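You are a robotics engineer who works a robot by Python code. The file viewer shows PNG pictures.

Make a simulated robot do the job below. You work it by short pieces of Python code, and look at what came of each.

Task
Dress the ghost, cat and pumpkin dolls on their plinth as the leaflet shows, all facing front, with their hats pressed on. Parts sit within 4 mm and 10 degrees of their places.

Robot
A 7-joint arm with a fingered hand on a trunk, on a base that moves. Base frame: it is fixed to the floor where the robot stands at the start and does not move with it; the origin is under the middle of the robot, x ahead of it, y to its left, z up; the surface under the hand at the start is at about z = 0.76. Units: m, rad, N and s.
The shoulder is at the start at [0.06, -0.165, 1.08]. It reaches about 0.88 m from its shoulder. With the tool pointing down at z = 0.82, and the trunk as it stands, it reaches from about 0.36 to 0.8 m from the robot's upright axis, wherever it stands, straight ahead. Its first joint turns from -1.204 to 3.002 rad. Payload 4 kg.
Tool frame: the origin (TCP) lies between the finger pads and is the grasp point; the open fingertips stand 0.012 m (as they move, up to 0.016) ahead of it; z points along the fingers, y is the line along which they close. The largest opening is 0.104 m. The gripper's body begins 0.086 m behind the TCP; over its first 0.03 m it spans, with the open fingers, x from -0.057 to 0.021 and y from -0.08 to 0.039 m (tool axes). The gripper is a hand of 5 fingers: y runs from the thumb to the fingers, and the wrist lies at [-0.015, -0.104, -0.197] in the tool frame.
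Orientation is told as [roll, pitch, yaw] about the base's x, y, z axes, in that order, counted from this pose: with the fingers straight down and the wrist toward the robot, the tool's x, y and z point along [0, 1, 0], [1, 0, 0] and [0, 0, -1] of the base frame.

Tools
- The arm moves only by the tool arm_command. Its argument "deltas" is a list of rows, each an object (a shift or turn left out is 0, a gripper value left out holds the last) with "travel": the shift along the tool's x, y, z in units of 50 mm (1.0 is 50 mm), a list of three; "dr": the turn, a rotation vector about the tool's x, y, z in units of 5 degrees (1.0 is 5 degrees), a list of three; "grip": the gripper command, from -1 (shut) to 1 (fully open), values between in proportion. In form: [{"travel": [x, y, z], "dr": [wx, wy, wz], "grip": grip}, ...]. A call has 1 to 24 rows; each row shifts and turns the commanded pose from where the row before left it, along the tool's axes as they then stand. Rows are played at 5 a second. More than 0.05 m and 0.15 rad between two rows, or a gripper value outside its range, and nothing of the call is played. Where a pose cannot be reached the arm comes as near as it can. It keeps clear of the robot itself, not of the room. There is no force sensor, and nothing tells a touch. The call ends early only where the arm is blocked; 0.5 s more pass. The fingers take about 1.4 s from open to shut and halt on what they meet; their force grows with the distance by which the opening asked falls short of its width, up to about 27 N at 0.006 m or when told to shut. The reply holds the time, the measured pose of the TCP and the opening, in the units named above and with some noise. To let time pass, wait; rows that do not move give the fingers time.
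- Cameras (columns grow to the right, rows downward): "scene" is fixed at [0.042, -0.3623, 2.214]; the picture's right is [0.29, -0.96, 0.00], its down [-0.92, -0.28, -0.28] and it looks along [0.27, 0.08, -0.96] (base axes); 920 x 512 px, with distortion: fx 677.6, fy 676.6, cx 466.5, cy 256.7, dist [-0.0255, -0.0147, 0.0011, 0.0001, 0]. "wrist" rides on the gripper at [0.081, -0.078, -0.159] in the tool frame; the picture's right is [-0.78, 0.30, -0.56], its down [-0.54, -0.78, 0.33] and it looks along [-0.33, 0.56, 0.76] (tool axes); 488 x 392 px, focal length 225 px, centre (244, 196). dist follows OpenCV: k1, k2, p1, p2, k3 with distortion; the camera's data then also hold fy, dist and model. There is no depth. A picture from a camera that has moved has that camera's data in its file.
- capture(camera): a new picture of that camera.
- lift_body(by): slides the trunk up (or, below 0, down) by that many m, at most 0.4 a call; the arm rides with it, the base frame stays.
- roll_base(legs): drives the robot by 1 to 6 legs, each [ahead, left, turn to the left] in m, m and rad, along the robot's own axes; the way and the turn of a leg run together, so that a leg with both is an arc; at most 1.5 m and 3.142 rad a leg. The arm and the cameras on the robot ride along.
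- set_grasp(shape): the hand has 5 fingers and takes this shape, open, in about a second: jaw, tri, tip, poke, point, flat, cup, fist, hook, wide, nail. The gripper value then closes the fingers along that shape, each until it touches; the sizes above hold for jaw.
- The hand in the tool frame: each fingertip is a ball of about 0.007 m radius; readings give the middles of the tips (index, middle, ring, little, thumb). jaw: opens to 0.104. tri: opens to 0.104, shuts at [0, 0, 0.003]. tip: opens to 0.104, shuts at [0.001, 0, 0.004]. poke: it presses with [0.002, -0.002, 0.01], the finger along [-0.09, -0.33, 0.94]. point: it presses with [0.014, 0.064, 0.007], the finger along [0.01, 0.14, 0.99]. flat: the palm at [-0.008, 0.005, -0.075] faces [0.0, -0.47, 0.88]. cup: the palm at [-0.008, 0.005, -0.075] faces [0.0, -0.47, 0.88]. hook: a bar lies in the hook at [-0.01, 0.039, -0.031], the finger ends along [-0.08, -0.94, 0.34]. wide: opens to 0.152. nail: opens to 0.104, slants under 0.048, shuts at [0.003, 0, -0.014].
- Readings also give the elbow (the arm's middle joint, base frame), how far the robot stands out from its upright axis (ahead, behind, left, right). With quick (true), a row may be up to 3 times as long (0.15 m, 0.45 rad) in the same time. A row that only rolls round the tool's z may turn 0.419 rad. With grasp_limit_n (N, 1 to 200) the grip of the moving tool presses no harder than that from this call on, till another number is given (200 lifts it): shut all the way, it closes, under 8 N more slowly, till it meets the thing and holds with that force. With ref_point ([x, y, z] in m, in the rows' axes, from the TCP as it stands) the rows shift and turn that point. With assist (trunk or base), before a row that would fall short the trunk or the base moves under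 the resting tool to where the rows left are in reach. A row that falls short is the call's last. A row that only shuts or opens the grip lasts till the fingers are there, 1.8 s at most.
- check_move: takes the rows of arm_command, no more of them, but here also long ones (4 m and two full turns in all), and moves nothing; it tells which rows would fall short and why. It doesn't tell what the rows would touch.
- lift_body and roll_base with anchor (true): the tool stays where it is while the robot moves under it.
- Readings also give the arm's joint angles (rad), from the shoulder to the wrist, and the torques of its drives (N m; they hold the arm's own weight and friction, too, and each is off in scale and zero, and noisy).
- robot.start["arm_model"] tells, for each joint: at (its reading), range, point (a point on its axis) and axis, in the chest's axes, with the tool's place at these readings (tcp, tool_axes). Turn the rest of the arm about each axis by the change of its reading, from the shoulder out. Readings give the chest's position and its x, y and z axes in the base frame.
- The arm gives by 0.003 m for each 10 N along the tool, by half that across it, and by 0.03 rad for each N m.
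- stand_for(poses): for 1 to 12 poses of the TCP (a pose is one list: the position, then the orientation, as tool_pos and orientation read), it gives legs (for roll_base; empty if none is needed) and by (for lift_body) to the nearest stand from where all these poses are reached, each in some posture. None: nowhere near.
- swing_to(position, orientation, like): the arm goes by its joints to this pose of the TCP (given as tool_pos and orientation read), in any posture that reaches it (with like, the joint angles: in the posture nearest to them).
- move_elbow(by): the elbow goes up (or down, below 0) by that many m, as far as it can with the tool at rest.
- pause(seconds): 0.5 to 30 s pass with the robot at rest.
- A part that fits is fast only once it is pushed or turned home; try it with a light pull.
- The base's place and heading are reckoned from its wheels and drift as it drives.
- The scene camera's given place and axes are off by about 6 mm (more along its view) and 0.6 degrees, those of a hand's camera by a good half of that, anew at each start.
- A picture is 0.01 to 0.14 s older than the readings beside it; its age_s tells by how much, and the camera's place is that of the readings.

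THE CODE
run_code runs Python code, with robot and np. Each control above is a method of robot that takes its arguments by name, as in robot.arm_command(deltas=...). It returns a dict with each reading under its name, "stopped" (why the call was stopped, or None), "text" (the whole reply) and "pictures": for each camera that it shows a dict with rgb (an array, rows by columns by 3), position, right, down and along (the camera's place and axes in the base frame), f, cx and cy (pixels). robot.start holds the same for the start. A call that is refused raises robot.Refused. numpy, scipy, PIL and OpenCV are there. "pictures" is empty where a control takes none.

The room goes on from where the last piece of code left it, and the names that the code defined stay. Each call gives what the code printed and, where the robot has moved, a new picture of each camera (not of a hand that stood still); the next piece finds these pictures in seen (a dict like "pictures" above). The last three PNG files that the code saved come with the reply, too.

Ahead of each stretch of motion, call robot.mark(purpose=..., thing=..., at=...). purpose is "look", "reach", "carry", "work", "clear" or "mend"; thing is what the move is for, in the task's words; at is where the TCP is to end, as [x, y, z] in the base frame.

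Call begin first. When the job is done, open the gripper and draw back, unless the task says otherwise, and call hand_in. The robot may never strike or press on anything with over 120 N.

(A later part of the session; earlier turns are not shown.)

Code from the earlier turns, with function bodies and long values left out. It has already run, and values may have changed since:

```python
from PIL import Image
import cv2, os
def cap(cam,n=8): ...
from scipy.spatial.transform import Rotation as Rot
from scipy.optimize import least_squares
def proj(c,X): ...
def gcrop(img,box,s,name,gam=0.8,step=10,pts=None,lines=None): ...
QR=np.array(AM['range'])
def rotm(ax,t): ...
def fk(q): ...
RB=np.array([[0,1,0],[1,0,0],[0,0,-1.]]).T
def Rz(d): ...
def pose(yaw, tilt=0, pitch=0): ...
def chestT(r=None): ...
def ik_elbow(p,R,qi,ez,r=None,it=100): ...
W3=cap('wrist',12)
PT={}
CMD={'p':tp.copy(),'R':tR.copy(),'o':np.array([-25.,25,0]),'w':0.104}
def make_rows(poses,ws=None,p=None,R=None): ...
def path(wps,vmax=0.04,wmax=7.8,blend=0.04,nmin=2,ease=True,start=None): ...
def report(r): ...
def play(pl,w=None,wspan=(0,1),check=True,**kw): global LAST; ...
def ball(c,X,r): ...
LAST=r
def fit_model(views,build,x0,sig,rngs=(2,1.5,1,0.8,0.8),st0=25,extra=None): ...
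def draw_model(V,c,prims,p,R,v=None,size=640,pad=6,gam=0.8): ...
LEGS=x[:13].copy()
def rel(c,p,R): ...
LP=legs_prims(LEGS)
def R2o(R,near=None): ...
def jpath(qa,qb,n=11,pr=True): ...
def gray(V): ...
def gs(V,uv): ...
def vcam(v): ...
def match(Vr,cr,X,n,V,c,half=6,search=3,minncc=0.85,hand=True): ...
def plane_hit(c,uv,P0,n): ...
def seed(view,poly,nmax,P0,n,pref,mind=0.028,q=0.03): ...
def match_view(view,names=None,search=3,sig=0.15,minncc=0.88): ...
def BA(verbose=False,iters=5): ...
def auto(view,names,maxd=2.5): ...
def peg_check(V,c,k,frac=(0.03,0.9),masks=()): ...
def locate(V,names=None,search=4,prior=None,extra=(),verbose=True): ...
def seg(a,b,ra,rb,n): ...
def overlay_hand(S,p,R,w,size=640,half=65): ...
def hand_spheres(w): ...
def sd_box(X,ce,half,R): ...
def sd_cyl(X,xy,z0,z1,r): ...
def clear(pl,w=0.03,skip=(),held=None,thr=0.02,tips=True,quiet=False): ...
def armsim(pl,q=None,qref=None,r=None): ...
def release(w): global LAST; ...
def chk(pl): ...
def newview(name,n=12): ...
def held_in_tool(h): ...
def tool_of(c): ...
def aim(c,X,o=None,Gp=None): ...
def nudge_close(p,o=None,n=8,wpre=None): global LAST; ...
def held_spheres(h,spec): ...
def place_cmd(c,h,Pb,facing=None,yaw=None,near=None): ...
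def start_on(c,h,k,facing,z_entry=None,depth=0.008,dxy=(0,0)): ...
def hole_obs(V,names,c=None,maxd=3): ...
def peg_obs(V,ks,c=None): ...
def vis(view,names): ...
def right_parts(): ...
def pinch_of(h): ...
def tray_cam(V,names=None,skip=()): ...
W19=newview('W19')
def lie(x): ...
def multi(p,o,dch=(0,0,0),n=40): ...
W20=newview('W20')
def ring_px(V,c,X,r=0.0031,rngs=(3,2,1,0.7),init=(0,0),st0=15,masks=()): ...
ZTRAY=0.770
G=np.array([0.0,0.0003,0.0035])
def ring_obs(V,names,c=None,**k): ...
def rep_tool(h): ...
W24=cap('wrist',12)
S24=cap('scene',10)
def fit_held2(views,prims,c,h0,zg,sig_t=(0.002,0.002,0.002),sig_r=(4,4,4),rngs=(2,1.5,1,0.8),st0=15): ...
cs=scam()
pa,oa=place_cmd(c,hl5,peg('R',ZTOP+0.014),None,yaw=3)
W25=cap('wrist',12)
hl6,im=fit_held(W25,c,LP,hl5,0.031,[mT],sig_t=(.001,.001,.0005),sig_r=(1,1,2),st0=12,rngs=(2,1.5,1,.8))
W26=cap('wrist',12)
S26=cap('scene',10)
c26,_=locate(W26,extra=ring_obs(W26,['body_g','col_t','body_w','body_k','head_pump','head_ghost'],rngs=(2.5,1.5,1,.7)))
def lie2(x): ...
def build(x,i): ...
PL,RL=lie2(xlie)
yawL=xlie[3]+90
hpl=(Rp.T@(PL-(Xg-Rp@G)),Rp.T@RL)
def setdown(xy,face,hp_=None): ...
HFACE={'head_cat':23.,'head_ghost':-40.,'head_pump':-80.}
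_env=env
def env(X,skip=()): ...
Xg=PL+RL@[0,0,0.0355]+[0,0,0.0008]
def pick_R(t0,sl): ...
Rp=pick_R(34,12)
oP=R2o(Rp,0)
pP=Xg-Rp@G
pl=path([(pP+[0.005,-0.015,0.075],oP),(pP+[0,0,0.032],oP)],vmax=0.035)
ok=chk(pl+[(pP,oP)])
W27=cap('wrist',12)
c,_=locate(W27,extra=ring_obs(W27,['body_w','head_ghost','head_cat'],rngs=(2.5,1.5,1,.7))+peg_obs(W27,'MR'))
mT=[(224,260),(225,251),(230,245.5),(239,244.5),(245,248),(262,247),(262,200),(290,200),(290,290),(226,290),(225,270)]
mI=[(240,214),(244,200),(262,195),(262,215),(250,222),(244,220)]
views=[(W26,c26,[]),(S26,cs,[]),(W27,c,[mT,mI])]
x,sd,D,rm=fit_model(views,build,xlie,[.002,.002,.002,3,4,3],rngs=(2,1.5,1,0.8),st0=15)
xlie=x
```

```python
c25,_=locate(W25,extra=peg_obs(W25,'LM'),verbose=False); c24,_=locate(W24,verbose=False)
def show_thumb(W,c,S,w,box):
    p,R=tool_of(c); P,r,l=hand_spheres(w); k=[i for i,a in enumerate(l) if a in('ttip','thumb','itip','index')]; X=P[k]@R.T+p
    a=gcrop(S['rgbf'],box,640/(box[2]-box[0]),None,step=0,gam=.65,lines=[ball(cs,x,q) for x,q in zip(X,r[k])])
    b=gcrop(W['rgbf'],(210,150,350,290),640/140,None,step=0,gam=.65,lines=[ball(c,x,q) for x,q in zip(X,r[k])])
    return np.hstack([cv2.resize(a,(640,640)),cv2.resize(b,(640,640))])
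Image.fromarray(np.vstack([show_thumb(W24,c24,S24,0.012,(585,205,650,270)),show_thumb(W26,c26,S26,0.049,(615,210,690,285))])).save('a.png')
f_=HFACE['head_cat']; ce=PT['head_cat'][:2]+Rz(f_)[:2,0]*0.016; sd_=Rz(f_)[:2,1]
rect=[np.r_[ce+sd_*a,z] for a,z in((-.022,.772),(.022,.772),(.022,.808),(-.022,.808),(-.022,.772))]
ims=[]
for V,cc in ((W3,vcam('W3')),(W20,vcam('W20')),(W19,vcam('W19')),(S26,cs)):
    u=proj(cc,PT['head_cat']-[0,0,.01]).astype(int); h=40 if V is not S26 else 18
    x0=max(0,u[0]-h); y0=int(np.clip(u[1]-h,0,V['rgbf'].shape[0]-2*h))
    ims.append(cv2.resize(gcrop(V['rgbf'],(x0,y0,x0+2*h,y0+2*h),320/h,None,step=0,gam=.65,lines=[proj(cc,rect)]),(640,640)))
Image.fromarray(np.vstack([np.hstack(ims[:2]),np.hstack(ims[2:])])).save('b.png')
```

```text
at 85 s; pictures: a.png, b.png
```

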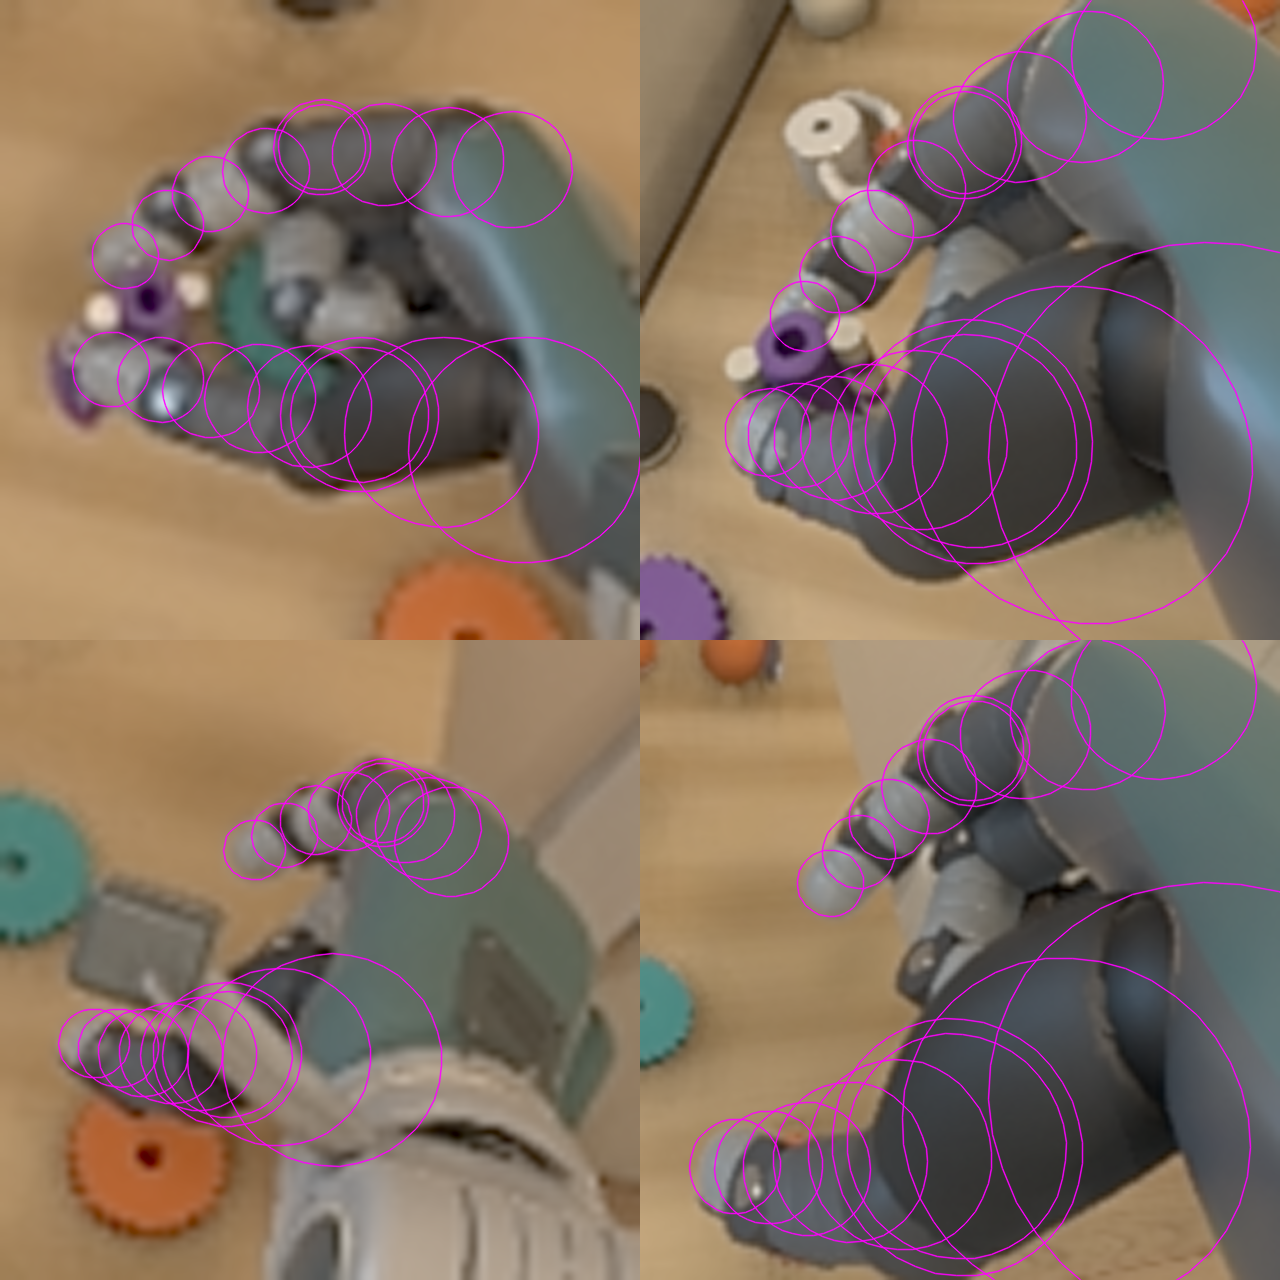

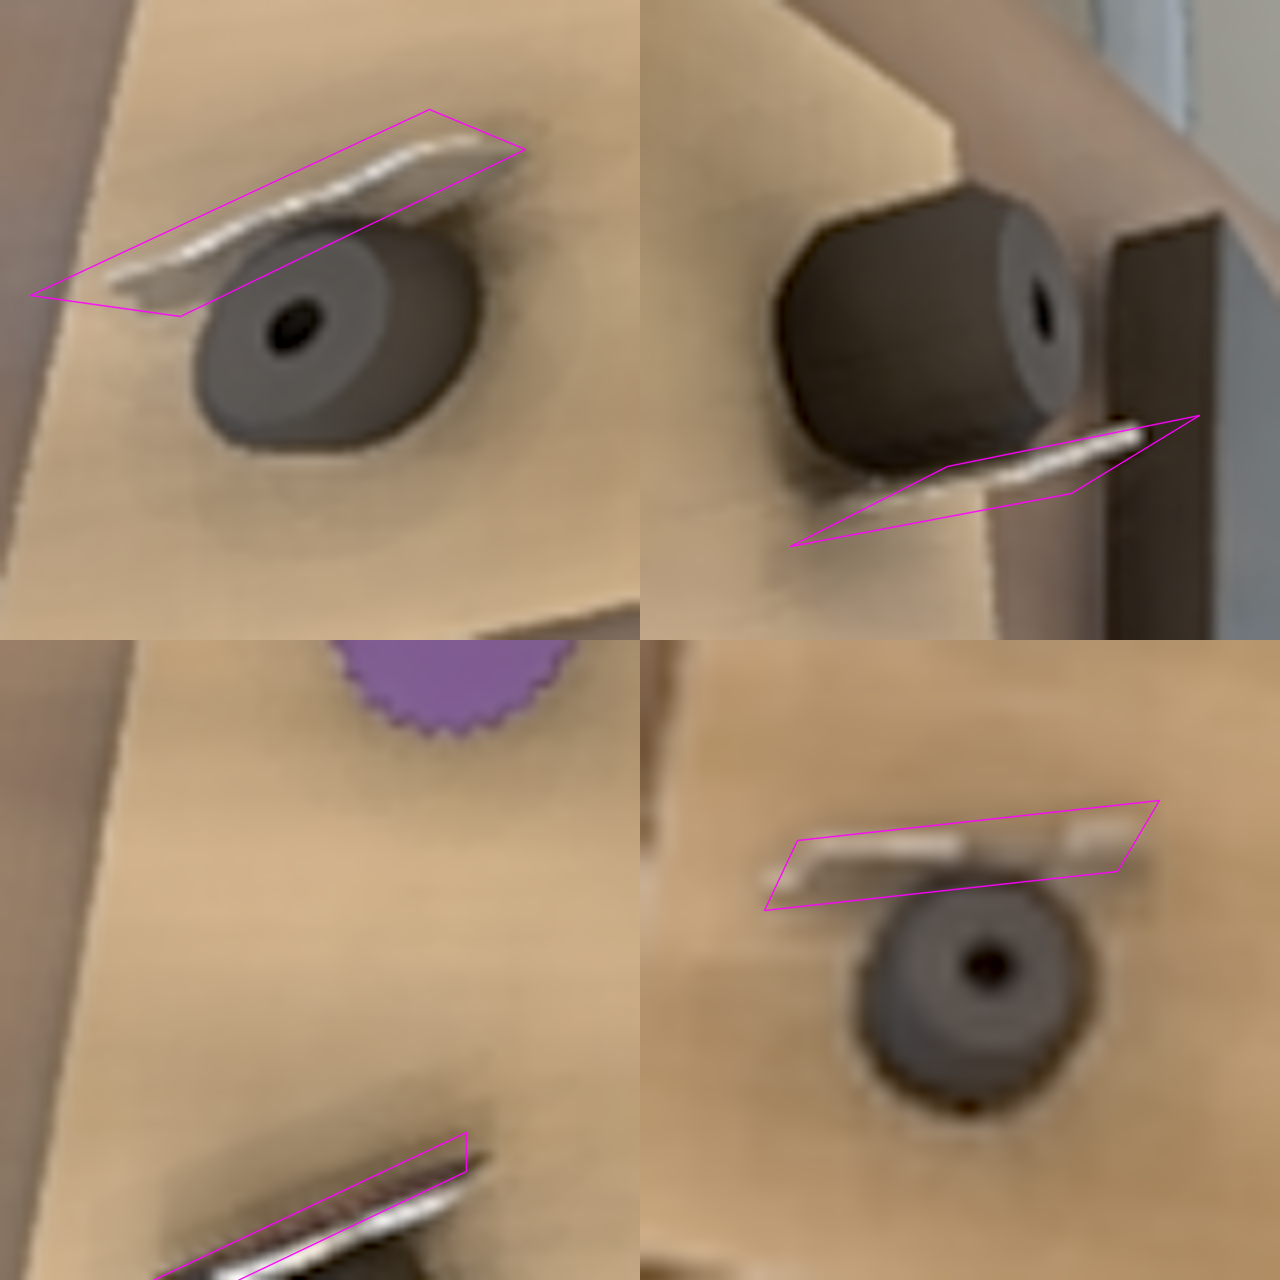

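```python
def hand_spheres(w):
    h=w/2+0.007; S=[]
    ix=[(0.001,h,0.0035),(0.003,0.011+0.85*h,-0.010),(0.005,0.028+0.42*h,-0.036),(0.008,0.026,-0.084)]
    th=[(0.0005,-h,0.003),(0.001,-0.006-0.92*h,-0.011),(0.002,-0.022-0.58*h,-0.05),(0,-0.027,-0.088)]
    S+=[(*s,'itip') for s in seg(ix[0],ix[1],.007,.0078,3)]+[(*s,'index') for s in seg(ix[1],ix[2],.008,.009,4)[1:]+seg(ix[2],ix[3],.010,.012,4)]
    S+=[(*s,'ttip') for s in seg(th[0],th[1],.008,.009,3)]+[(*s,'thumb') for s in seg(th[1],th[2],.009,.013,6)[1:]+seg(th[2],th[3],.014,.016,4)[1:]]
    for x,dz in ((-0.010,0),(-0.026,-0.007),(-0.041,-0.012)):
        S+=[(*s,'curl') for s in seg((x,-0.005,-0.047+dz),(x,0.003,-0.028+dz),.008,.009,2)+seg((x,0.003,-0.028+dz),(x,0.026,-0.036+dz),.009,.01,3)[1:]+seg((x,0.026,-0.036+dz),(x-0.002,0.024,-0.088),.01,.012,3)[1:]]
    for x in (0.003,-0.018,-0.039):
        S+=[(*s,'palm') for s in seg((x,0.018,-0.094),(x*0.8-0.003,-0.058,-0.142),.018,.024,6)]
    S+=[(*s,'wrist') for s in seg((-0.015,-0.078,-0.163),(-0.015,-0.104,-0.197),.04,.05,3)]
    S+=[(np.array([0.084,-0.084,-0.17]),.022,'cam')]+[(*s,'cam') for s in seg((0.075,-0.092,-0.178),(0.02,-0.085,-0.172),.012,.012,5)]
    return np.array([s[0] for s in S]),np.array([s[1] for s in S]),[s[2] for s in S]
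def env(X,skip=()):
    D=_env(X,skip)
    for n,f in HFACE.items():
        if n in D:
            ce=np.r_[PT[n][:2],0]+Rz(f)[:,0]*0.0155; top=0.803 if n=='head_cat' else 0.808
            D[n]=np.min([sd_cyl(X,PT[n],0.76,PT[n][2],0.0148),sd_box(X,ce+[0,0,(top+.772)/2],[0.001,0.016,(top-.772)/2],Rz(f)),sd_box(X,ce+[0,0,0.788],[0.001,0.022 if n=='head_cat' else 0.019,0.009],Rz(f))],0)
    return D
for t0 in (15,22,29,35):
  for s_ in (0.022,0.028,0.035):
    Xg=PL+RL@[0,0,s_]+[0,0,0.0008]; Rp=pick_R(t0,11); oP=R2o(Rp,0); pP=Xg-Rp@G
    print(t0,s_,[a[:3] for a in clear([(pP,oP),(pP+[0,0,.01],oP)],0.026,quiet=True,skip=('table',))])
Rp=pick_R(29,11); print(multi(PL+RL@[0,0,.028],R2o(Rp,0)))
for xy,yaw in [((0.56,-0.52),44),((0.56,-0.52),70),((0.52,-0.53),70)]:
    print(xy,yaw,multi(np.r_[xy,0.8],(yaw,-60,0)))
```

```text
15 0.022 [(2, 'col_p', 'itip'), (8, 'head_cat', 'thumb')]
15 0.028 [(1, 'col_p', 'itip'), (5, 'head_cat', 'thumb')]
15 0.035 [(1, 'col_p', 'itip'), (2, 'head_cat', 'thumb'), (19, 'body_g', 'curl')]
22 0.022 [(2, 'col_p', 'itip'), (6, 'head_cat', 'thumb')]
22 0.028 [(2, 'col_p', 'itip'), (3, 'head_cat', 'thumb'), (18, 'body_g', 'curl')]
22 0.035 [(0, 'head_cat', 'thumb'), (1, 'col_p', 'itip'), (12, 'body_g', 'curl')]
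29 0.022 [(2, 'col_p', 'itip'), (3, 'head_cat', 'thumb'), (18, 'body_g', 'curl')]
29 0.028 [(0, 'head_cat', 'thumb'), (2, 'col_p', 'itip'), (13, 'body_g', 'curl')]
29 0.035 [(-1, 'head_cat', 'thumb'), (1, 'col_p', 'itip'), (6, 'body_g', 'curl')]
35 0.022 [(1, 'head_cat', 'thumb'), (2, 'col_p', 'itip'), (14, 'body_g', 'curl')]
35 0.028 [(-2, 'head_cat', 'thumb'), (2, 'col_p', 'itip'), (9, 'body_g', 'curl')]
35 0.035 [(-1, 'head_cat', 'thumb'), (2, 'col_p', 'itip'), (3, 'body_g', 'curl')]
[(np.float64(0.68), [-0.4, 1.52, -0.21, 1.84, -2.16, 0.04, -2.16]), (np.float64(0.68), [-0.34, 1.53, -0.27, 1.84, 0.84, -0.03, 1.13])]
(0.56, -0.52) 44 [(np.float64(0.15), [1.25, 1.39, -1.91, 1.86, 2.71, 0.6, -2.33]), (np.float64(0.65), [-0.14, 1.0, -0.1, 1.86, 0.18, -0.51, -0.37])]
(0.56, -0.52) 70 [(np.float64(0.85), [0.78, 1.47, -1.38, 1.66, 0.8, 0.21, -0.68]), (np.float64(0.66), [1.18, 1.47, -1.82, 1.66, -2.19, -0.25, 2.34])]
(0.52, -0.53) 70 [(np.float64(0.77), [-0.3, 1.56, -0.38, 1.74, 0.91, 0.28, -0.81]), (np.float64(0.67), [0.85, 1.57, -1.54, 1.74, -2.19, -0.29, 2.31])]
at 85 s; pictures: none, as the robot has not moved
```

```python
SG=0.0225; Xg=PL+RL@[0,0,SG]+[0,0,0.0008]; Rp=pick_R(29,11); oP=R2o(Rp,0); pP=Xg-Rp@G; print(oP,pP)
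qa=np.array(LAST['joint angles'])
for ez in (0.96,1.0,1.04):
    for qi in ([-0.2,1.1,0,1.8,1.5,-.4,.5],):
        q,e,el=ik_elbow(pP+[0,0,0.035],Rp,qi,ez); print(ez,q.round(2),round(e,4),el)
        B=jpath(qa,q,13,False); pl=[(b[0],R2o(b[1],0)) for b in B]; clear(pl,0.05)
        q2,e2,el2=ik_elbow(np.array([0.56,-0.52,0.83]),pose(55,-57,0),q,ez); print('   set-down',q2.round(2),round(e2,4),el2)
```

```text
[ -4.2732  28.4181 -12.5301] [ 0.4881 -0.4522  0.7861]
0.96 [-0.4   1.01  0.32  1.91  1.29 -0.67  0.32] 0.0 [ 0.0169 -0.5591  0.96  ]
clearance mm: [(15, 'box', 'itip', 8), (17, 'head_cat', 'ttip', 12), (20, 'leaflet', 'itip', 7)]
   set-down [-0.2   1.05  0.07  1.85  0.87 -0.46 -1.01] 0.0 [ 0.0543 -0.5632  0.96  ]
1.0 [-0.49  1.15  0.29  1.91  1.32 -0.53  0.39] 0.0 [ 0.0212 -0.5794  1.    ]
clearance mm: [(17, 'head_cat', 'ttip', 12), (18, 'hat_k', 'itip', 10)]
   set-down [-0.2   1.19 -0.04  1.85  0.73 -0.35 -0.75] 0.0 [ 0.0618 -0.5829  1.    ]
1.04 [-0.6   1.28  0.29  1.91  1.35 -0.39  0.46] 0.0 [ 0.031  -0.5943  1.04  ]
clearance mm: [(17, 'head_cat', 'ttip', 12)]
   set-down [-0.15  1.33 -0.2   1.85  0.46 -0.27 -0.36] 0.0 [ 0.0743 -0.5964  1.04  ]
at 85 s; pictures: none, as the robot has not moved
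```

```python
r=robot.move_elbow(by=-0.13); LAST=r; report(r)
pl=path([(pP+[0.005,-0.015,0.075],oP),(pP+[0,0,0.032],oP)],vmax=0.035)
ok=chk(pl+[(pP+[0,0,.016],oP),(pP,oP),(pP+[0,0,0.04],oP),(np.array([0.53,-0.49,0.85]),(25,-15,0)),(np.array([0.56,-0.52,0.84]),(55,-57,0)),(np.array([0.56,-0.52,0.795]),(55,-57,0))]); clear(pl,0.03)
if ok: play(pl,w=0.030)
```

```text
t 88.3 stopped None pos [ 0.5293 -0.5866  0.9303] err mm [-0.7 -1.6  0.3] rot err mrad [-2.  3. -3.] w 0.048 
  q [1.0, 1.614, -1.089, 1.618, 1.651, -0.726, 0.56] elbow [0.0781, -0.6062, 1.1315] tq [9.74, 5.91, 8.58, -0.31, 0.07, 1.38, -0.03] tips [0.0003, 0.0319, 0.0043] [-0.0004, -0.0317, 0.0025] trunk [-0.623, 0.287]
13 rows: every row is in reach
clearance mm: []
t 90.2 stopped None pos [ 0.4881 -0.4562  0.8213] err mm [ 0.  -4.   3.2] rot err mrad [1. 2. 0.] w 0.028 
  q [0.855, 1.627, -1.41, 1.92, 1.091, -0.082, 0.942] elbow [0.0728, -0.607, 1.1285] tq [8.29, 6.73, 6.94, 1.89, 0.07, 1.23, -0.04] tips [0.0008, 0.0199, 0.0038] [-0.0002, -0.022, 0.0029] trunk [-0.623, 0.287]
at 90 s; pictures: scene, wrist
```

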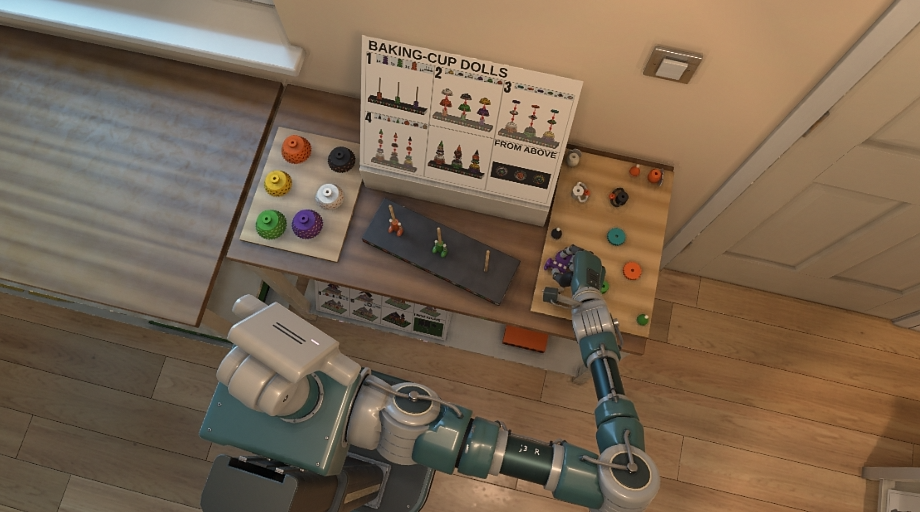

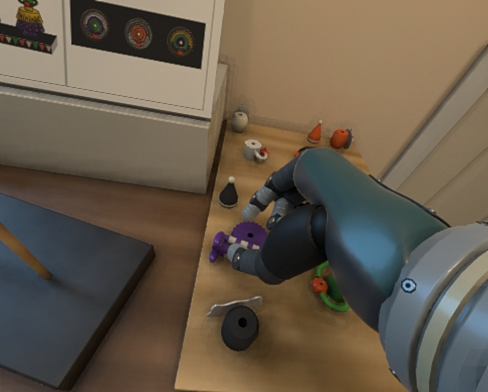

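```python
qa=np.array(LAST['joint angles'])
for ez in (0.99,1.03):
  for dz in (0.035,0.05):
    q,e,el=ik_elbow(pP+[0,0,dz],Rp,[-0.4,1.1,0.3,1.9,1.3,-.6,.4],ez); print(ez,dz,q.round(2),round(e,4),el)
    B=jpath(qa,q,7,dz==0.05); B=jpath(qa,q,15,False); pl=[(b[0],R2o(b[1],0)) for b in B]; clear(pl,0.03)
```

```text
0.99 0.035 [-0.47  1.11  0.3   1.91  1.32 -0.57  0.37] 0.0 [ 0.0195 -0.574   0.99  ]
clearance mm: [(15, 'box', 'index', 8)]
0.99 0.05 [-0.47  1.11  0.34  1.93  1.32 -0.61  0.38] 0.0 [ 0.0186 -0.5738  0.99  ]
   [ 0.487 -0.451  0.823] [ -4.  28. -12.] elbow [ 0.07 -0.61  1.13]
   [ 0.508 -0.415  0.827] [  0.  27. -13.] elbow [ 0.09 -0.61  1.11]
   [ 0.521 -0.386  0.831] [  4.  27. -14.] elbow [ 0.1  -0.6   1.08]
   [ 0.527 -0.372  0.834] [  5.  28. -14.] elbow [ 0.1  -0.6   1.05]
   [ 0.525 -0.378  0.837] [  4.  29. -14.] elbow [ 0.08 -0.59  1.03]
   [ 0.513 -0.405  0.837] [  1.  29. -14.] elbow [ 0.06 -0.58  1.  ]
   [ 0.488 -0.452  0.836] [ -4.  28. -13.] elbow [ 0.02 -0.57  0.99]
clearance mm: [(16, 'box', 'index', 7)]
1.03 0.035 [-0.57  1.24  0.29  1.91  1.35 -0.43  0.44] 0.0 [ 0.0279 -0.5902  1.03  ]
clearance mm: []
1.03 0.05 [-0.59  1.23  0.35  1.93  1.35 -0.47  0.45] 0.0 [ 0.025  -0.5898  1.03  ]
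   [ 0.487 -0.451  0.823] [ -4.  28. -12.] elbow [ 0.07 -0.61  1.13]
   [ 0.503 -0.423  0.826] [ -1.  27. -13.] elbow [ 0.09 -0.61  1.12]
   [ 0.513 -0.4    0.828] [  2.  28. -13.] elbow [ 0.1 -0.6  1.1]
   [ 0.517 -0.388  0.83 ] [  3.  29. -13.] elbow [ 0.09 -0.6   1.07]
   [ 0.515 -0.392  0.831] [  2.  30. -14.] elbow [ 0.08 -0.6   1.05]
   [ 0.506 -0.414  0.833] [ -1.  30. -13.] elbow [ 0.06 -0.59  1.04]
   [ 0.488 -0.452  0.836] [ -4.  28. -13.] elbow [ 0.03 -0.59  1.03]
clearance mm: []
at 90 s; pictures: none, as the robot has not moved
```

```python
def ik_q1(p,R,qi,q1,dch=(0,0,0)):
    c,Rc=chestT(); c=c+dch; Pt=Rc.T@(np.array(p)-c); Rt=Rc.T@R
    def f(q):
        P,Rr,pts,_=fk(q); return np.r_[Pt-P,0.3*Rot.from_matrix(Rt@Rr.T).as_rotvec(),0.05*(q[0]-q1)]
    s=least_squares(f,qi); return s.x.round(2),round(np.linalg.norm(s.fun[:6]),4),(Rc@fk(s.x)[2][3]+c).round(3)
for dz in (-0.12,-0.06,0.06,0.12):
    print(dz,ik_q1(pP,Rp,qa,0.85,np.array([0,0,dz])))
W28=cap('wrist',12)
c,_=locate(W28,extra=ring_obs(W28,['body_w','head_ghost','head_cat'],rngs=(2.5,1.5,1,.7)))
pp,RR=tool_of(c); print('tool-cmd',(pp-CMD['p'])*1e3,Rot.from_matrix(RR@CMD['R'].T).as_rotvec()*1e3)
```

```text
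-0.12 (array([ 0.85,  1.74, -1.19,  2.01,  1.56, -0.26,  0.58]), np.float64(0.0), array([ 0.044, -0.605,  1.039]))
-0.06 (array([ 0.85,  1.66, -1.35,  1.95,  1.33, -0.13,  0.73]), np.float64(0.0), array([ 0.063, -0.607,  1.079]))
0.06 (array([ 0.85,  1.45, -1.62,  1.73, -1.45, -0.14,  3.42]), np.float64(0.0), array([ 0.113, -0.602,  1.148]))
0.12 (array([ 0.85,  1.32, -1.76,  1.57,  1.53,  0.27,  0.46]), np.float64(0.0), array([ 0.143, -0.592,  1.178]))
located by 6 corr [ 0.2  0.9  0.5 -0.3  0.1 -1. ] res px 0.107
tool-cmd [-1.006  -1.5903  2.5361] [-0.144   3.418  -0.3521]
at 90 s; pictures: none, as the robot has not moved
```

```python
print(QR)
W=cap('wrist',8); S=cap('scene',6)
Image.fromarray(cv2.resize(W['rgb'],None,fx=2.5,fy=2.5,interpolation=cv2.INTER_CUBIC)).save('w.png')
Image.fromarray(S['rgb']).save('s.png')
```

```text
[[-1.1519  2.9671]
 [-0.4014  2.5656]
 [-2.5656  2.5656]
 [ 0.0349  2.5133]
 [-2.8623  2.8623]
 [-2.0071  2.0071]
 [-3.002   3.002 ]]
at 90 s; pictures: w.png, s.png
```

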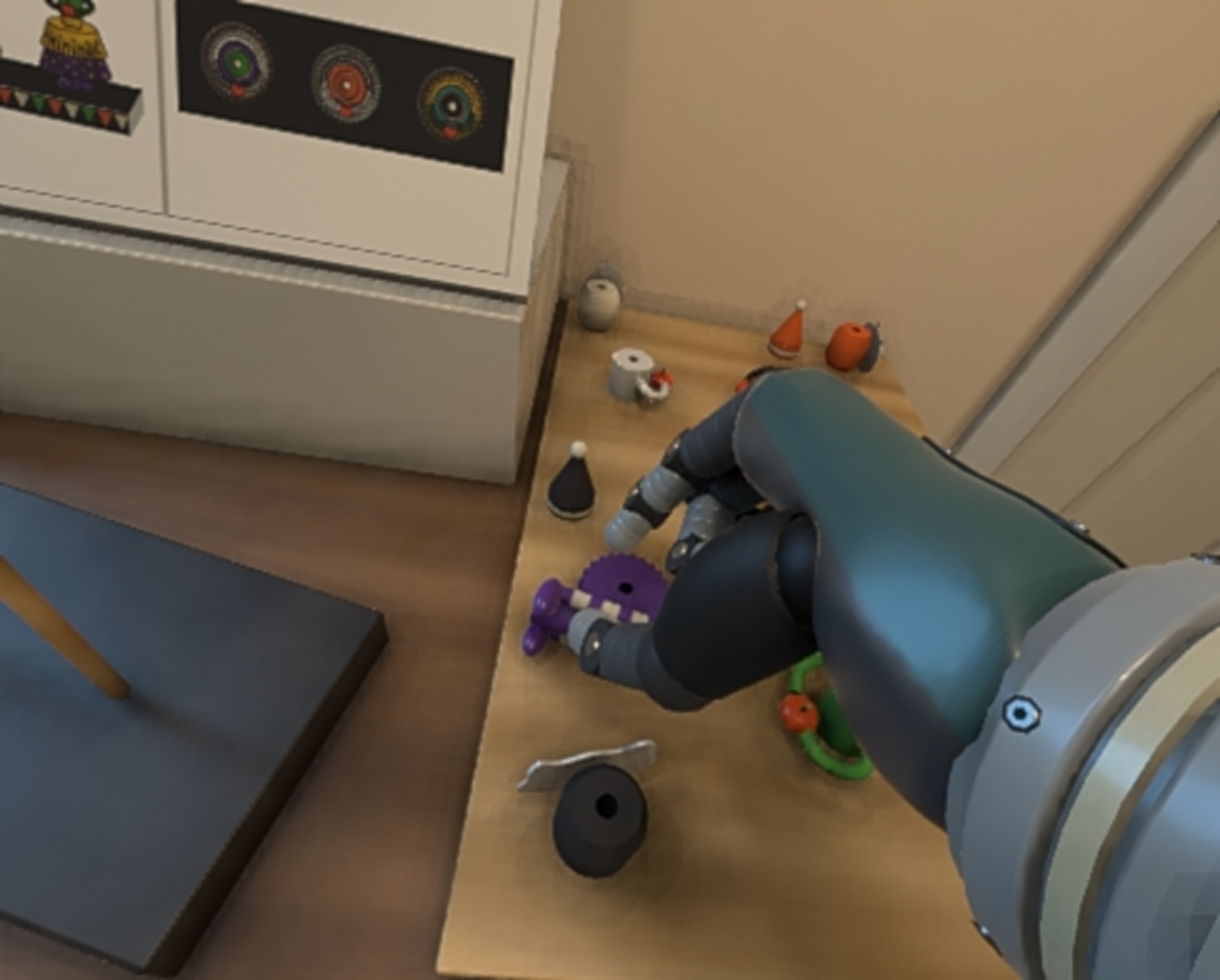

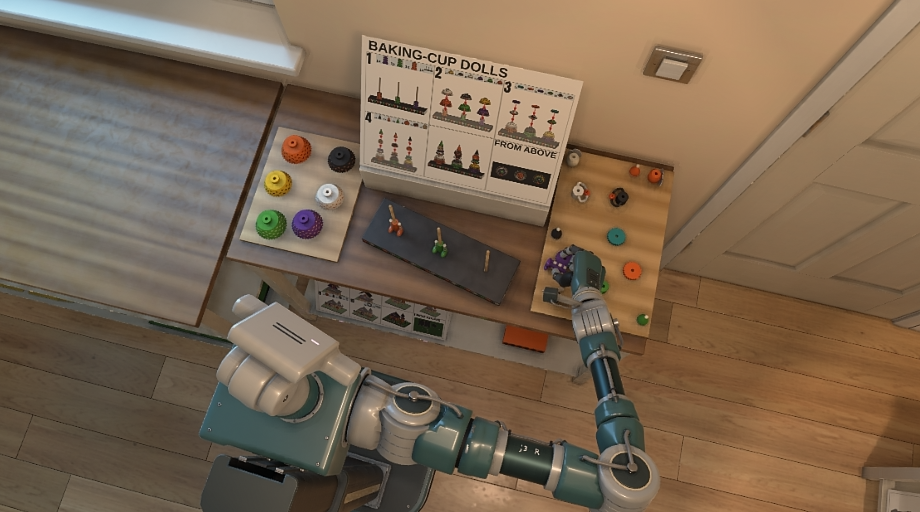

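```python
print(pP,oP,Xg,SG)
for dz in (0.06,0.09,0.12):
  print('dz',dz)
  for p,o in [(pP,oP),((0.53,-0.50,0.83),(25,-15,-6)),((0.56,-0.52,0.795),(55,-57,0)),((0.56,-0.52,0.80),(10,25,0)),((0.4355,-0.305,0.97),(-10,25,0)),((0.4355,-0.305,0.81),(-10,25,0))]:
    print('  ',o,multi(np.array(p),o,dch=np.array([0,0,dz])))
```

```text
[ 0.4881 -0.4522  0.7861] [ -4.2732  28.4181 -12.5301] [ 0.4893 -0.4507  0.7831] 0.0225
dz 0.06
   [ -4.2732  28.4181 -12.5301] [(np.float64(0.79), [0.17, 1.42, -0.86, 1.73, 1.79, 0.04, 0.11]), (np.float64(0.79), [-0.34, 1.05, -0.01, 1.73, 1.4, -0.37, 0.16])]
   (25, -15, -6) [(np.float64(0.33), [1.63, -0.07, 2.19, 1.74, 2.4, 1.31, 0.58]), (np.float64(0.77), [0.01, 1.17, -0.2, 1.74, 1.07, -0.69, -0.27])]
   (55, -57, 0) [(np.float64(0.76), [-0.14, 0.71, 0.11, 1.65, -2.11, 0.47, 1.59]), (np.float64(0.86), [-0.15, 0.77, 0.07, 1.65, 1.03, -0.42, -1.49])]
   (10, 25, 0) [(np.float64(0.66), [1.21, 1.19, -1.77, 1.07, -0.5, 0.69, 2.34]), (np.float64(1.03), [0.5, 1.04, -0.51, 1.07, 1.83, -0.98, -0.5])]
   (-10, 25, 0) [(np.float64(0.11), [0.16, 1.55, -0.33, 2.4, -2.18, 0.83, -1.77]), (np.float64(0.11), [-0.08, 1.48, -0.06, 2.4, 0.97, -0.89, 1.31])]
   (-10, 25, 0) [(np.float64(0.33), [-0.25, 0.97, -0.17, 2.18, -2.52, 0.84, -2.15]), (np.float64(0.34), [-0.28, 0.69, 0.02, 2.18, 0.66, -1.02, 0.69])]
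dz 0.09
   [ -4.2732  28.4181 -12.5301] [(np.float64(0.86), [0.32, 1.37, -1.07, 1.65, 1.46, 0.1, 0.42]), (np.float64(0.86), [-0.12, 1.25, -0.49, 1.65, 1.75, -0.07, -0.02])]
   (25, -15, -6) [(np.float64(0.55), [0.02, 0.64, 0.24, 1.69, -2.28, 1.07, 2.45]), (np.float64(0.82), [-0.03, 0.93, -0.02, 1.69, 0.99, -0.82, -0.46])]
   (55, -57, 0) [(np.float64(0.83), [-0.13, 0.72, 0.04, 1.57, -2.03, 0.38, 1.51]), (np.float64(0.94), [-0.12, 0.61, 0.15, 1.57, 1.11, -0.49, -1.76])]
   (10, 25, 0) [(np.float64(0.75), [1.12, 1.14, -1.74, 0.99, -0.43, 0.69, 2.25]), (np.float64(0.96), [0.51, 1.0, -0.57, 0.99, 1.88, -0.95, -0.58])]
   (-10, 25, 0) [(np.float64(0.13), [-0.13, 1.32, -0.05, 2.38, -2.26, 0.95, -1.92]), (np.float64(0.13), [-0.12, 1.03, 0.08, 2.38, 0.89, -1.19, 1.01])]
   (-10, 25, 0) [(np.float64(0.31), [-0.26, 0.9, -0.19, 2.11, -2.56, 0.79, -2.21]), (np.float64(0.4), [-0.29, 0.63, 0.01, 2.11, 0.64, -0.97, 0.62])]
dz 0.12
   [ -4.2732  28.4181 -12.5301] [(np.float64(0.95), [0.3, 1.3, -1.08, 1.57, 1.25, 0.13, 0.59]), (np.float64(0.95), [-0.17, 1.1, -0.35, 1.57, 1.77, -0.17, -0.18])]
   (25, -15, -6) [(np.float64(0.55), [0.02, 0.55, 0.26, 1.63, -2.31, 1.05, 2.36]), (np.float64(0.88), [0.19, 1.22, -0.59, 1.63, 1.02, -0.45, -0.17])]
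   (55, -57, 0) [(np.float64(0.96), [0.44, 1.2, -1.17, 1.48, 1.9, 0.3, -1.78]), (np.float64(1.03), [-0.09, 0.82, -0.16, 1.48, 1.2, -0.19, -1.6])]
   (10, 25, 0) [(np.float64(0.83), [1.04, 1.07, -1.7, 0.9, -0.37, 0.7, 2.17]), (np.float64(0.86), [0.51, 0.94, -0.56, 0.9, 1.88, -0.94, -0.66])]
   (-10, 25, 0) [(np.float64(0.16), [-0.14, 1.31, -0.15, 2.35, -2.35, 0.88, -1.89]), (np.float64(0.17), [-0.15, 1.28, -0.12, 2.35, 0.8, -0.9, 1.22])]
   (-10, 25, 0) [(np.float64(0.28), [-0.26, 0.85, -0.22, 2.04, -2.58, 0.74, -2.26]), (np.float64(0.48), [-0.29, 0.7, -0.09, 2.04, 0.61, -0.83, 0.68])]
at 90 s; pictures: none, as the robot has not moved
```

```python
robot.mark(purpose='mend',thing='purple legs',at=[float(a) for a in pP])
r=robot.lift_body(by=0.11,anchor=True); LAST=r; report(r); print(r['chest position'])
```

```text
t 91.3 stopped None pos [ 0.4881 -0.4533  0.8201] err mm [ 0.  -1.1  2. ] rot err mrad [-2.  1. -1.] w 0.0273 
  q [0.836, 1.595, -1.438, 1.89, 0.599, -0.054, 1.415] elbow [0.0797, -0.6081, 1.142] tq [8.79, 6.37, 6.85, 1.47, 0.04, 1.0, 0.02] tips [0.0011, 0.0226, 0.0057] [-0.0011, -0.0228, 0.0034] trunk [-0.643, 0.267]
[0.0091, -0.1042, 1.1481]
at 91 s; pictures: scene, wrist
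```

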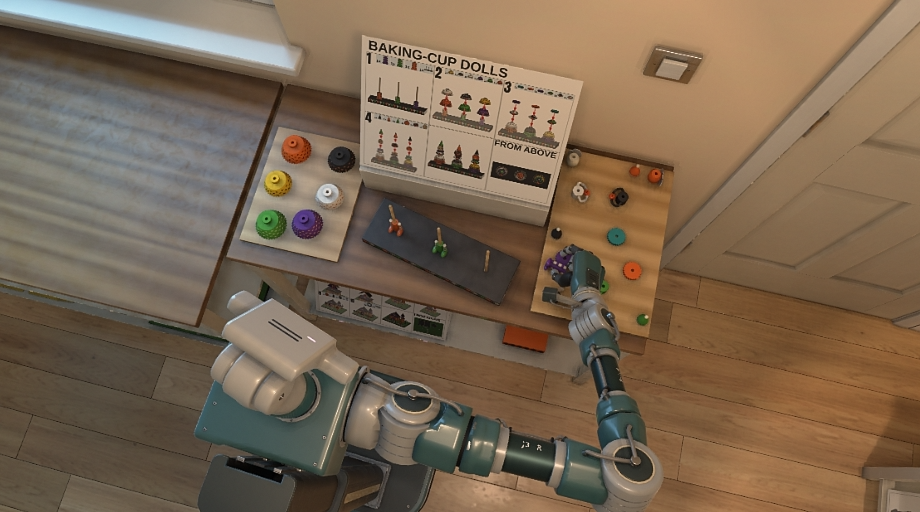

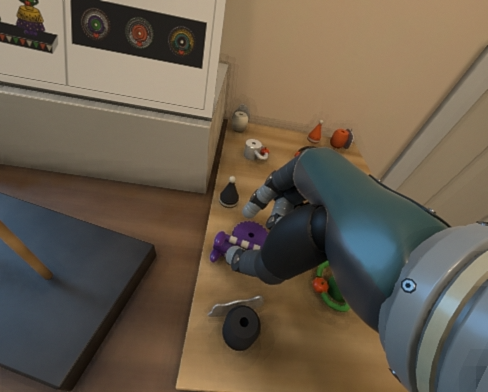

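```python
print(r['text'])
```

```text
clock: 91.3
tool_pos: [0.4881, -0.4533, 0.8201]
orientation: [0.504, -0.191, -0.181]
width: 0.0273
shape: tip
fingertips: [[0.0011, 0.0226, 0.0057], [-0.0091, -0.0041, -0.0465], [-0.0252, -0.0072, -0.0545], [-0.0372, -0.0081, -0.0622], [-0.0011, -0.0228, 0.0034]]
joint angles: [0.836, 1.595, -1.438, 1.89, 0.599, -0.054, 1.415]
joint torques: [8.79, 6.37, 6.85, 1.47, 0.04, 1.0, 0.02]
elbow: [0.0797, -0.6081, 1.142]
out of reach, approached as far as the arm can: row 1
trunk travel left (down, up): [-0.643, 0.267]
robot x, y, heading: [0.0057, -0.0994, -0.003]
stands out: [0.518, 0.24, 0.24, 0.57]
chest position: [0.0091, -0.1042, 1.1481]
chest axes: [[1.0, -0.0021, -0.0012], [0.0021, 1.0, 0.004], [0.0012, -0.004, 1.0]]
at 91 s; pictures: none, as the robot has not moved
```

```python
V=newview('W29')
c=tray_cam(V); pt,Rt=tool_of(c); print('tool',pt,'minus cmd',((pt-CMD['p'])*1e3).round(1),(Rot.from_matrix(Rt@CMD['R'].T).as_rotvec()*1e3).round(0))
im=draw_model(V,c,LEGS,PL,RL,size=800,pad=14); Image.fromarray(im).save('a.png')
pa,oa=aim(c,Xg,oP); print(pa,pP,(pa-pP)*1e3)
pl=path([(pa+[0,0,0.012],oP),(pa,oP)],vmax=0.008,blend=0.005); chk(pl); clear(pl,0.026)
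print(mT,mI)
```

```text
located by 5 corr [ 0.1  1.2 -0.1  1.  -0.4 -0.6] res px 0.084
tool [ 0.487  -0.4532  0.8198] minus cmd [-1.1 -1.   1.7] [-2.  4. -2.]
Traceback (most recent call last):
  File "code121", line 3, in <module>
    im=draw_model(V,c,LEGS,PL,RL,size=800,pad=14); Image.fromarray(im).save('a.png')
  File "code34", line 56, in draw_model
    P,N,vv=model_pts(c,prims,p,R,vis=True); v=vv if v is None else v
           ~~~~~~~~~^^^^^^^^^^^^^^^^^^^^^^
  File "code34", line 32, in model_pts
    eye=R.T@(c['position']-p); L=contours(prims,eye); X=np.vstack(L); P=proj(c,X@R.T+p)
                                 ~~~~~~~~^^^^^^^^^^^
  File "code34", line 15, in contours
    if p[0]=='ring':
       ~^^^
IndexError: invalid index to scalar variable.
at 91 s; pictures: none, as the robot has not moved
```

```python
im=draw_model(V,c,LP,PL,RL,size=800,pad=14); Image.fromarray(im).save('a.png')
pa,oa=aim(c,Xg,oP); print(pa,pP,(pa-pP)*1e3)
pl=path([(pa+[0,0,0.012],oP),(pa,oP)],vmax=0.008,blend=0.005); chk(pl); clear(pl,0.026)
print(mT,mI)
```

```text
[ 0.4892 -0.4512  0.7843] [ 0.4881 -0.4522  0.7861] [ 1.1489  0.9956 -1.7362]
6 rows: every row is in reach
clearance mm: [(-1, 'table', 'ttip', 5), (0, 'col_p', 'itip', 5), (3, 'head_cat', 'thumb', 5), (18, 'body_g', 'curl', 5)]
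[(224, 260), (225, 251), (230, 245.5), (239, 244.5), (245, 248), (262, 247), (262, 200), (290, 200), (290, 290), (226, 290), (225, 270)] [(240, 214), (244, 200), (262, 195), (262, 215), (250, 222), (244, 220)]
at 91 s; pictures: scene, wrist, a.png
```

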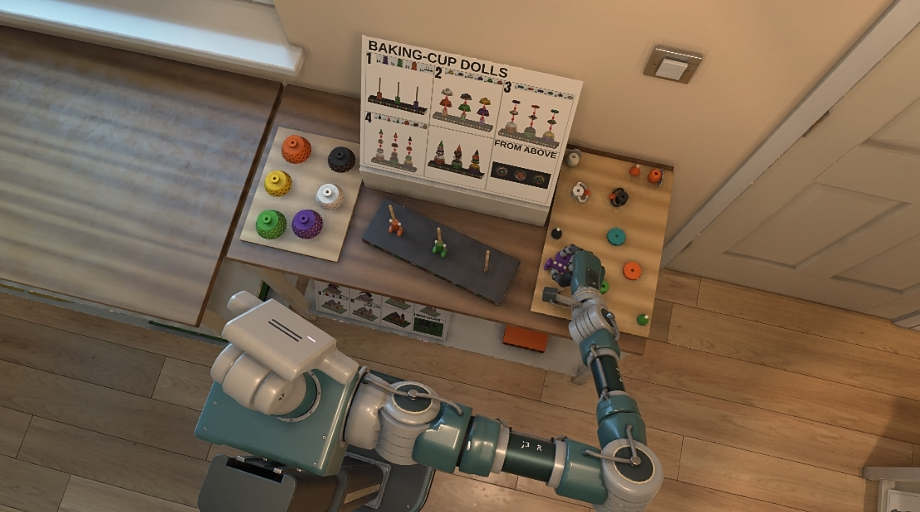

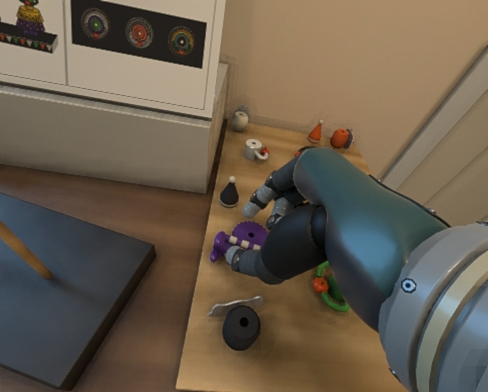

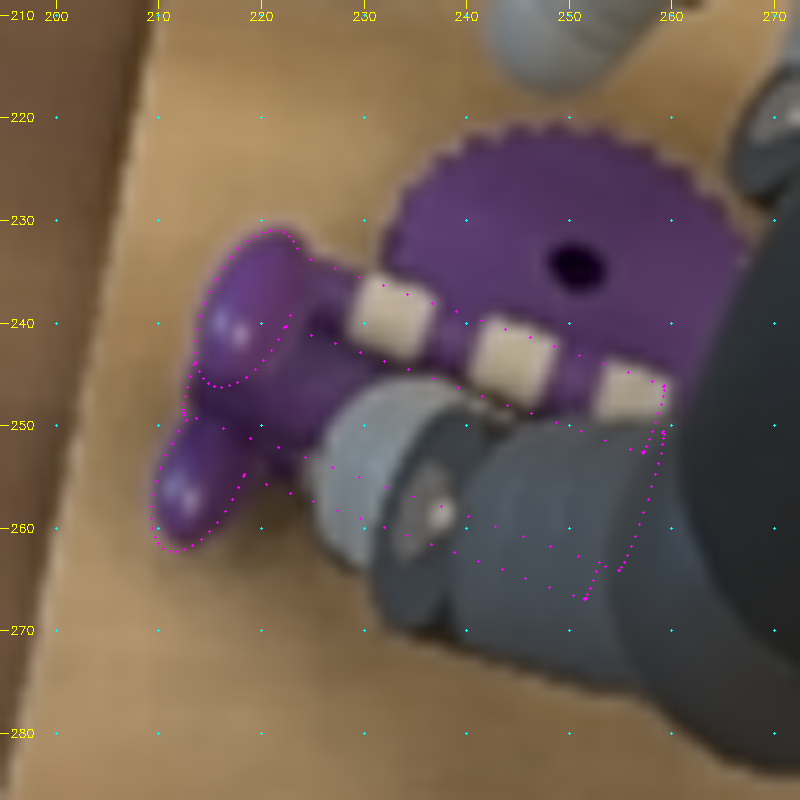

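```python
robot.mark(purpose='mend',thing='purple legs',at=[float(a) for a in pa])
pl=path([(pa+[0,0,0.012],oP),(pa+[0,0,0.001],oP)],vmax=0.008,blend=0.005)
r=play(pl,w=0.026,wspan=(0,0.5))
```

```text
t 93.1 stopped None pos [ 0.488  -0.4541  0.7852] err mm [-1.2 -2.9 -0.1] rot err mrad [-4.  4. -3.] w 0.0267 
  q [0.661, 1.538, -1.337, 1.833, -0.672, -0.058, 2.656] elbow [0.0918, -0.6048, 1.1225] tq [8.52, 7.79, 5.71, 1.24, 0.17, -0.4, -0.18] tips [0.0, 0.0203, 0.0045] [0.0003, -0.0206, 0.0025] trunk [-0.642, 0.268]
at 93 s; pictures: scene, wrist
```

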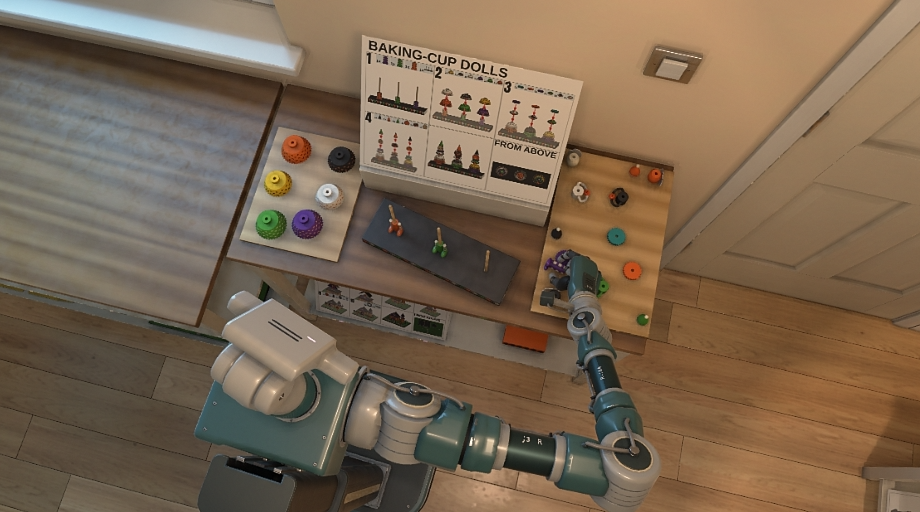

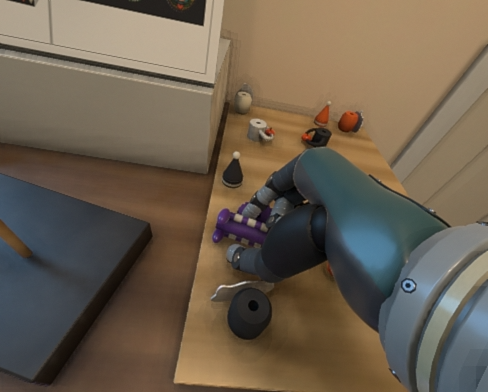

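```python
V=newview('W30')
c=tray_cam(V,skip=('col_p',)); pt,Rt=tool_of(c); print('tool',pt,'minus cmd',((pt-CMD['p'])*1e3).round(1),(Rot.from_matrix(Rt@CMD['R'].T).as_rotvec()*1e3).round(0))
print('pinch',pt+Rt@G,'Xg',Xg,'diff in tool',Rt.T@(Xg-pt-Rt@G)*1e3)
def build(x,i):
    p,R=lie2(x); return LP,p,R
x,sd,D,rm=fit_model([(V,c,[mT,mI])],build,xlie,[0.001,0.001,0.0003,2,3,1]); print(x-xlie,sd,rm)
P2,R2=lie2(x); im=draw_model(V,c,LP,P2,R2,v=D[0][3],size=800,pad=14); Image.fromarray(im).save('a.png')
rep_tool(rel(c,P2,R2))
```

```text
located by 5 corr [ 0.5  0.8  0.5  1.2 -0.8  1.1] res px 0.087
tool [ 0.4852 -0.4532  0.7865] minus cmd [-4.1 -2.   1.1] [-2.  4. -2.]
pinch [ 0.4863 -0.4517  0.7835] Xg [ 0.4893 -0.4507  0.7831] diff in tool [0.9342 2.5723 1.5366]
[ 0.0001 -0.0004  0.0001 -0.759  -0.2627  0.5448] [0.0003 0.0001 0.0003 0.5227 0.7386 0.4867] 0.1581225052209238
axis point nearest the pinch [-0.6  2.2  1.1] at height 23.7 axis in tool [-0.8831 -0.0142 -0.4689] side axis in tool [-0.4042 -0.4845  0.7758]
at 93 s; pictures: a.png
```

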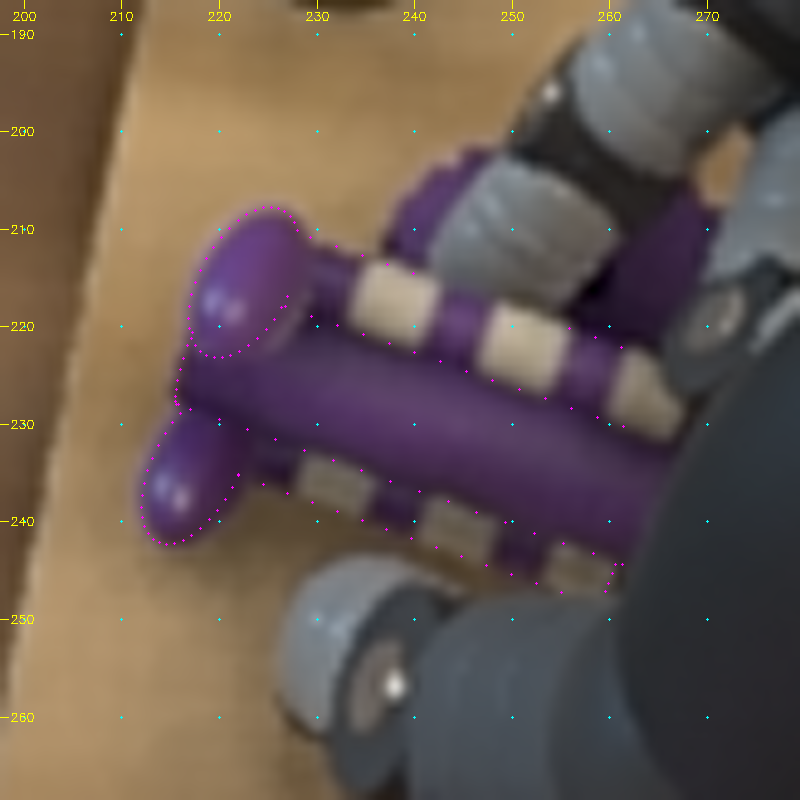

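```python
pn=CMD['p']+CMD['R']@np.array([-0.0003,0.0021,0.0011])
rows=make_rows([(pn,CMD['R'])],[0.022])+[{}]+[{'grip':-1}]+[{},{}]
r=robot.arm_command(deltas=rows,grasp_limit_n=8); LAST=r; CMD.update(p=pn,w=0.0); report(r)
```

```text
t 95.1 stopped None pos [ 0.491  -0.4538  0.7876] err mm [-0.5 -2.5  3. ] rot err mrad [-1. -2. -1.] w 0.0103 
  q [0.667, 1.531, -1.333, 1.824, -0.67, -0.054, 2.655] elbow [0.0946, -0.6049, 1.1247] tq [5.89, 7.56, 4.26, 1.81, -0.07, 0.31, -0.13] tips [0.0008, 0.0132, 0.0042] [0.0004, -0.0111, 0.0017] trunk [-0.642, 0.268]
at 95 s; pictures: scene, wrist
```

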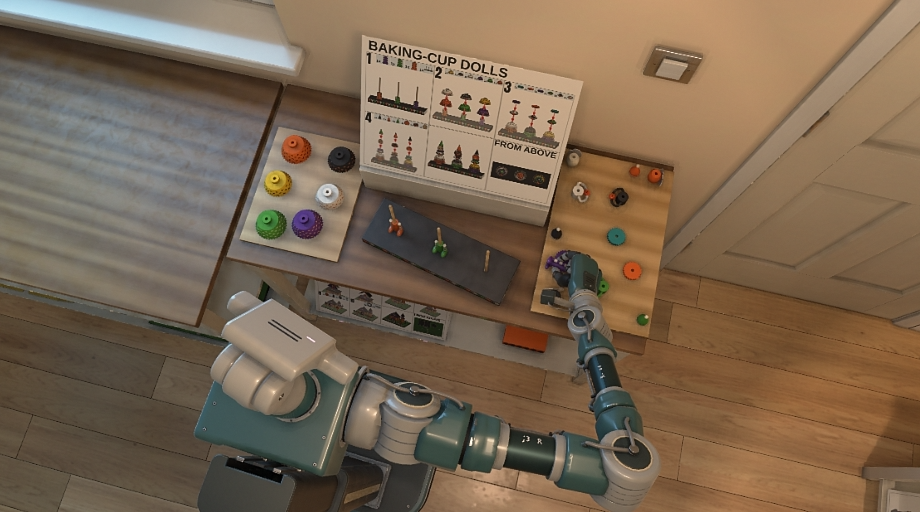

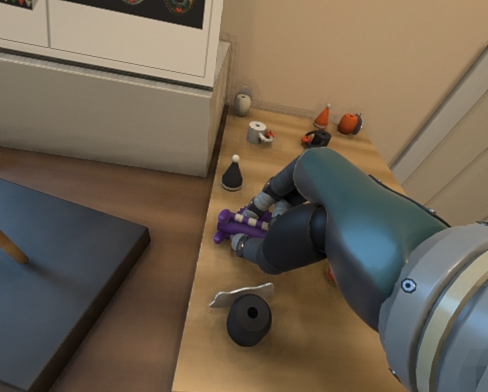

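```python
V=newview('W31')
c=tray_cam(V,skip=('col_p',)); pt,Rt=tool_of(c); print('tool',pt,'minus cmd',((pt-CMD['p'])*1e3).round(1),(Rot.from_matrix(Rt@CMD['R'].T).as_rotvec()*1e3).round(0))
mTc=[(229,244),(231,236),(238,232),(248,233),(262,232),(262,200),(290,200),(290,290),(240,270)]
mIc=[(244,215),(244,205),(262,195),(270,215),(262,222),(250,222)]
x2,sd,D,rm=fit_model([(V,c,[mTc,mIc])],build,x,[0.0015,0.0015,0.001,3,6,3]); print(x2-x,sd,rm)
P2,R2=lie2(x2); im=draw_model(V,c,LP,P2,R2,v=D[0][3],size=800,pad=14); Image.fromarray(im).save('a.png')
h=rel(c,P2,R2); rep_tool(h)
```

```text
located by 7 corr [-0.2  0.6  0.3 -2.2 -0.5 -0.8] res px 0.079
tool [ 0.4904 -0.4531  0.787 ] minus cmd [-1.1 -1.8  2.3] [-5.  0. -5.]
[ 0.0009 -0.0013  0.0001 -1.7011  8.0453 -0.6705] [0.0007 0.0002 0.0009 1.0476 1.1305 0.684 ] 0.08279395383024547
axis point nearest the pinch [-0.4 -2.5  0.9] at height 21.3 axis in tool [-0.8863 -0.0427 -0.4611] side axis in tool [-0.4168 -0.3604  0.8345]
at 95 s; pictures: a.png
```

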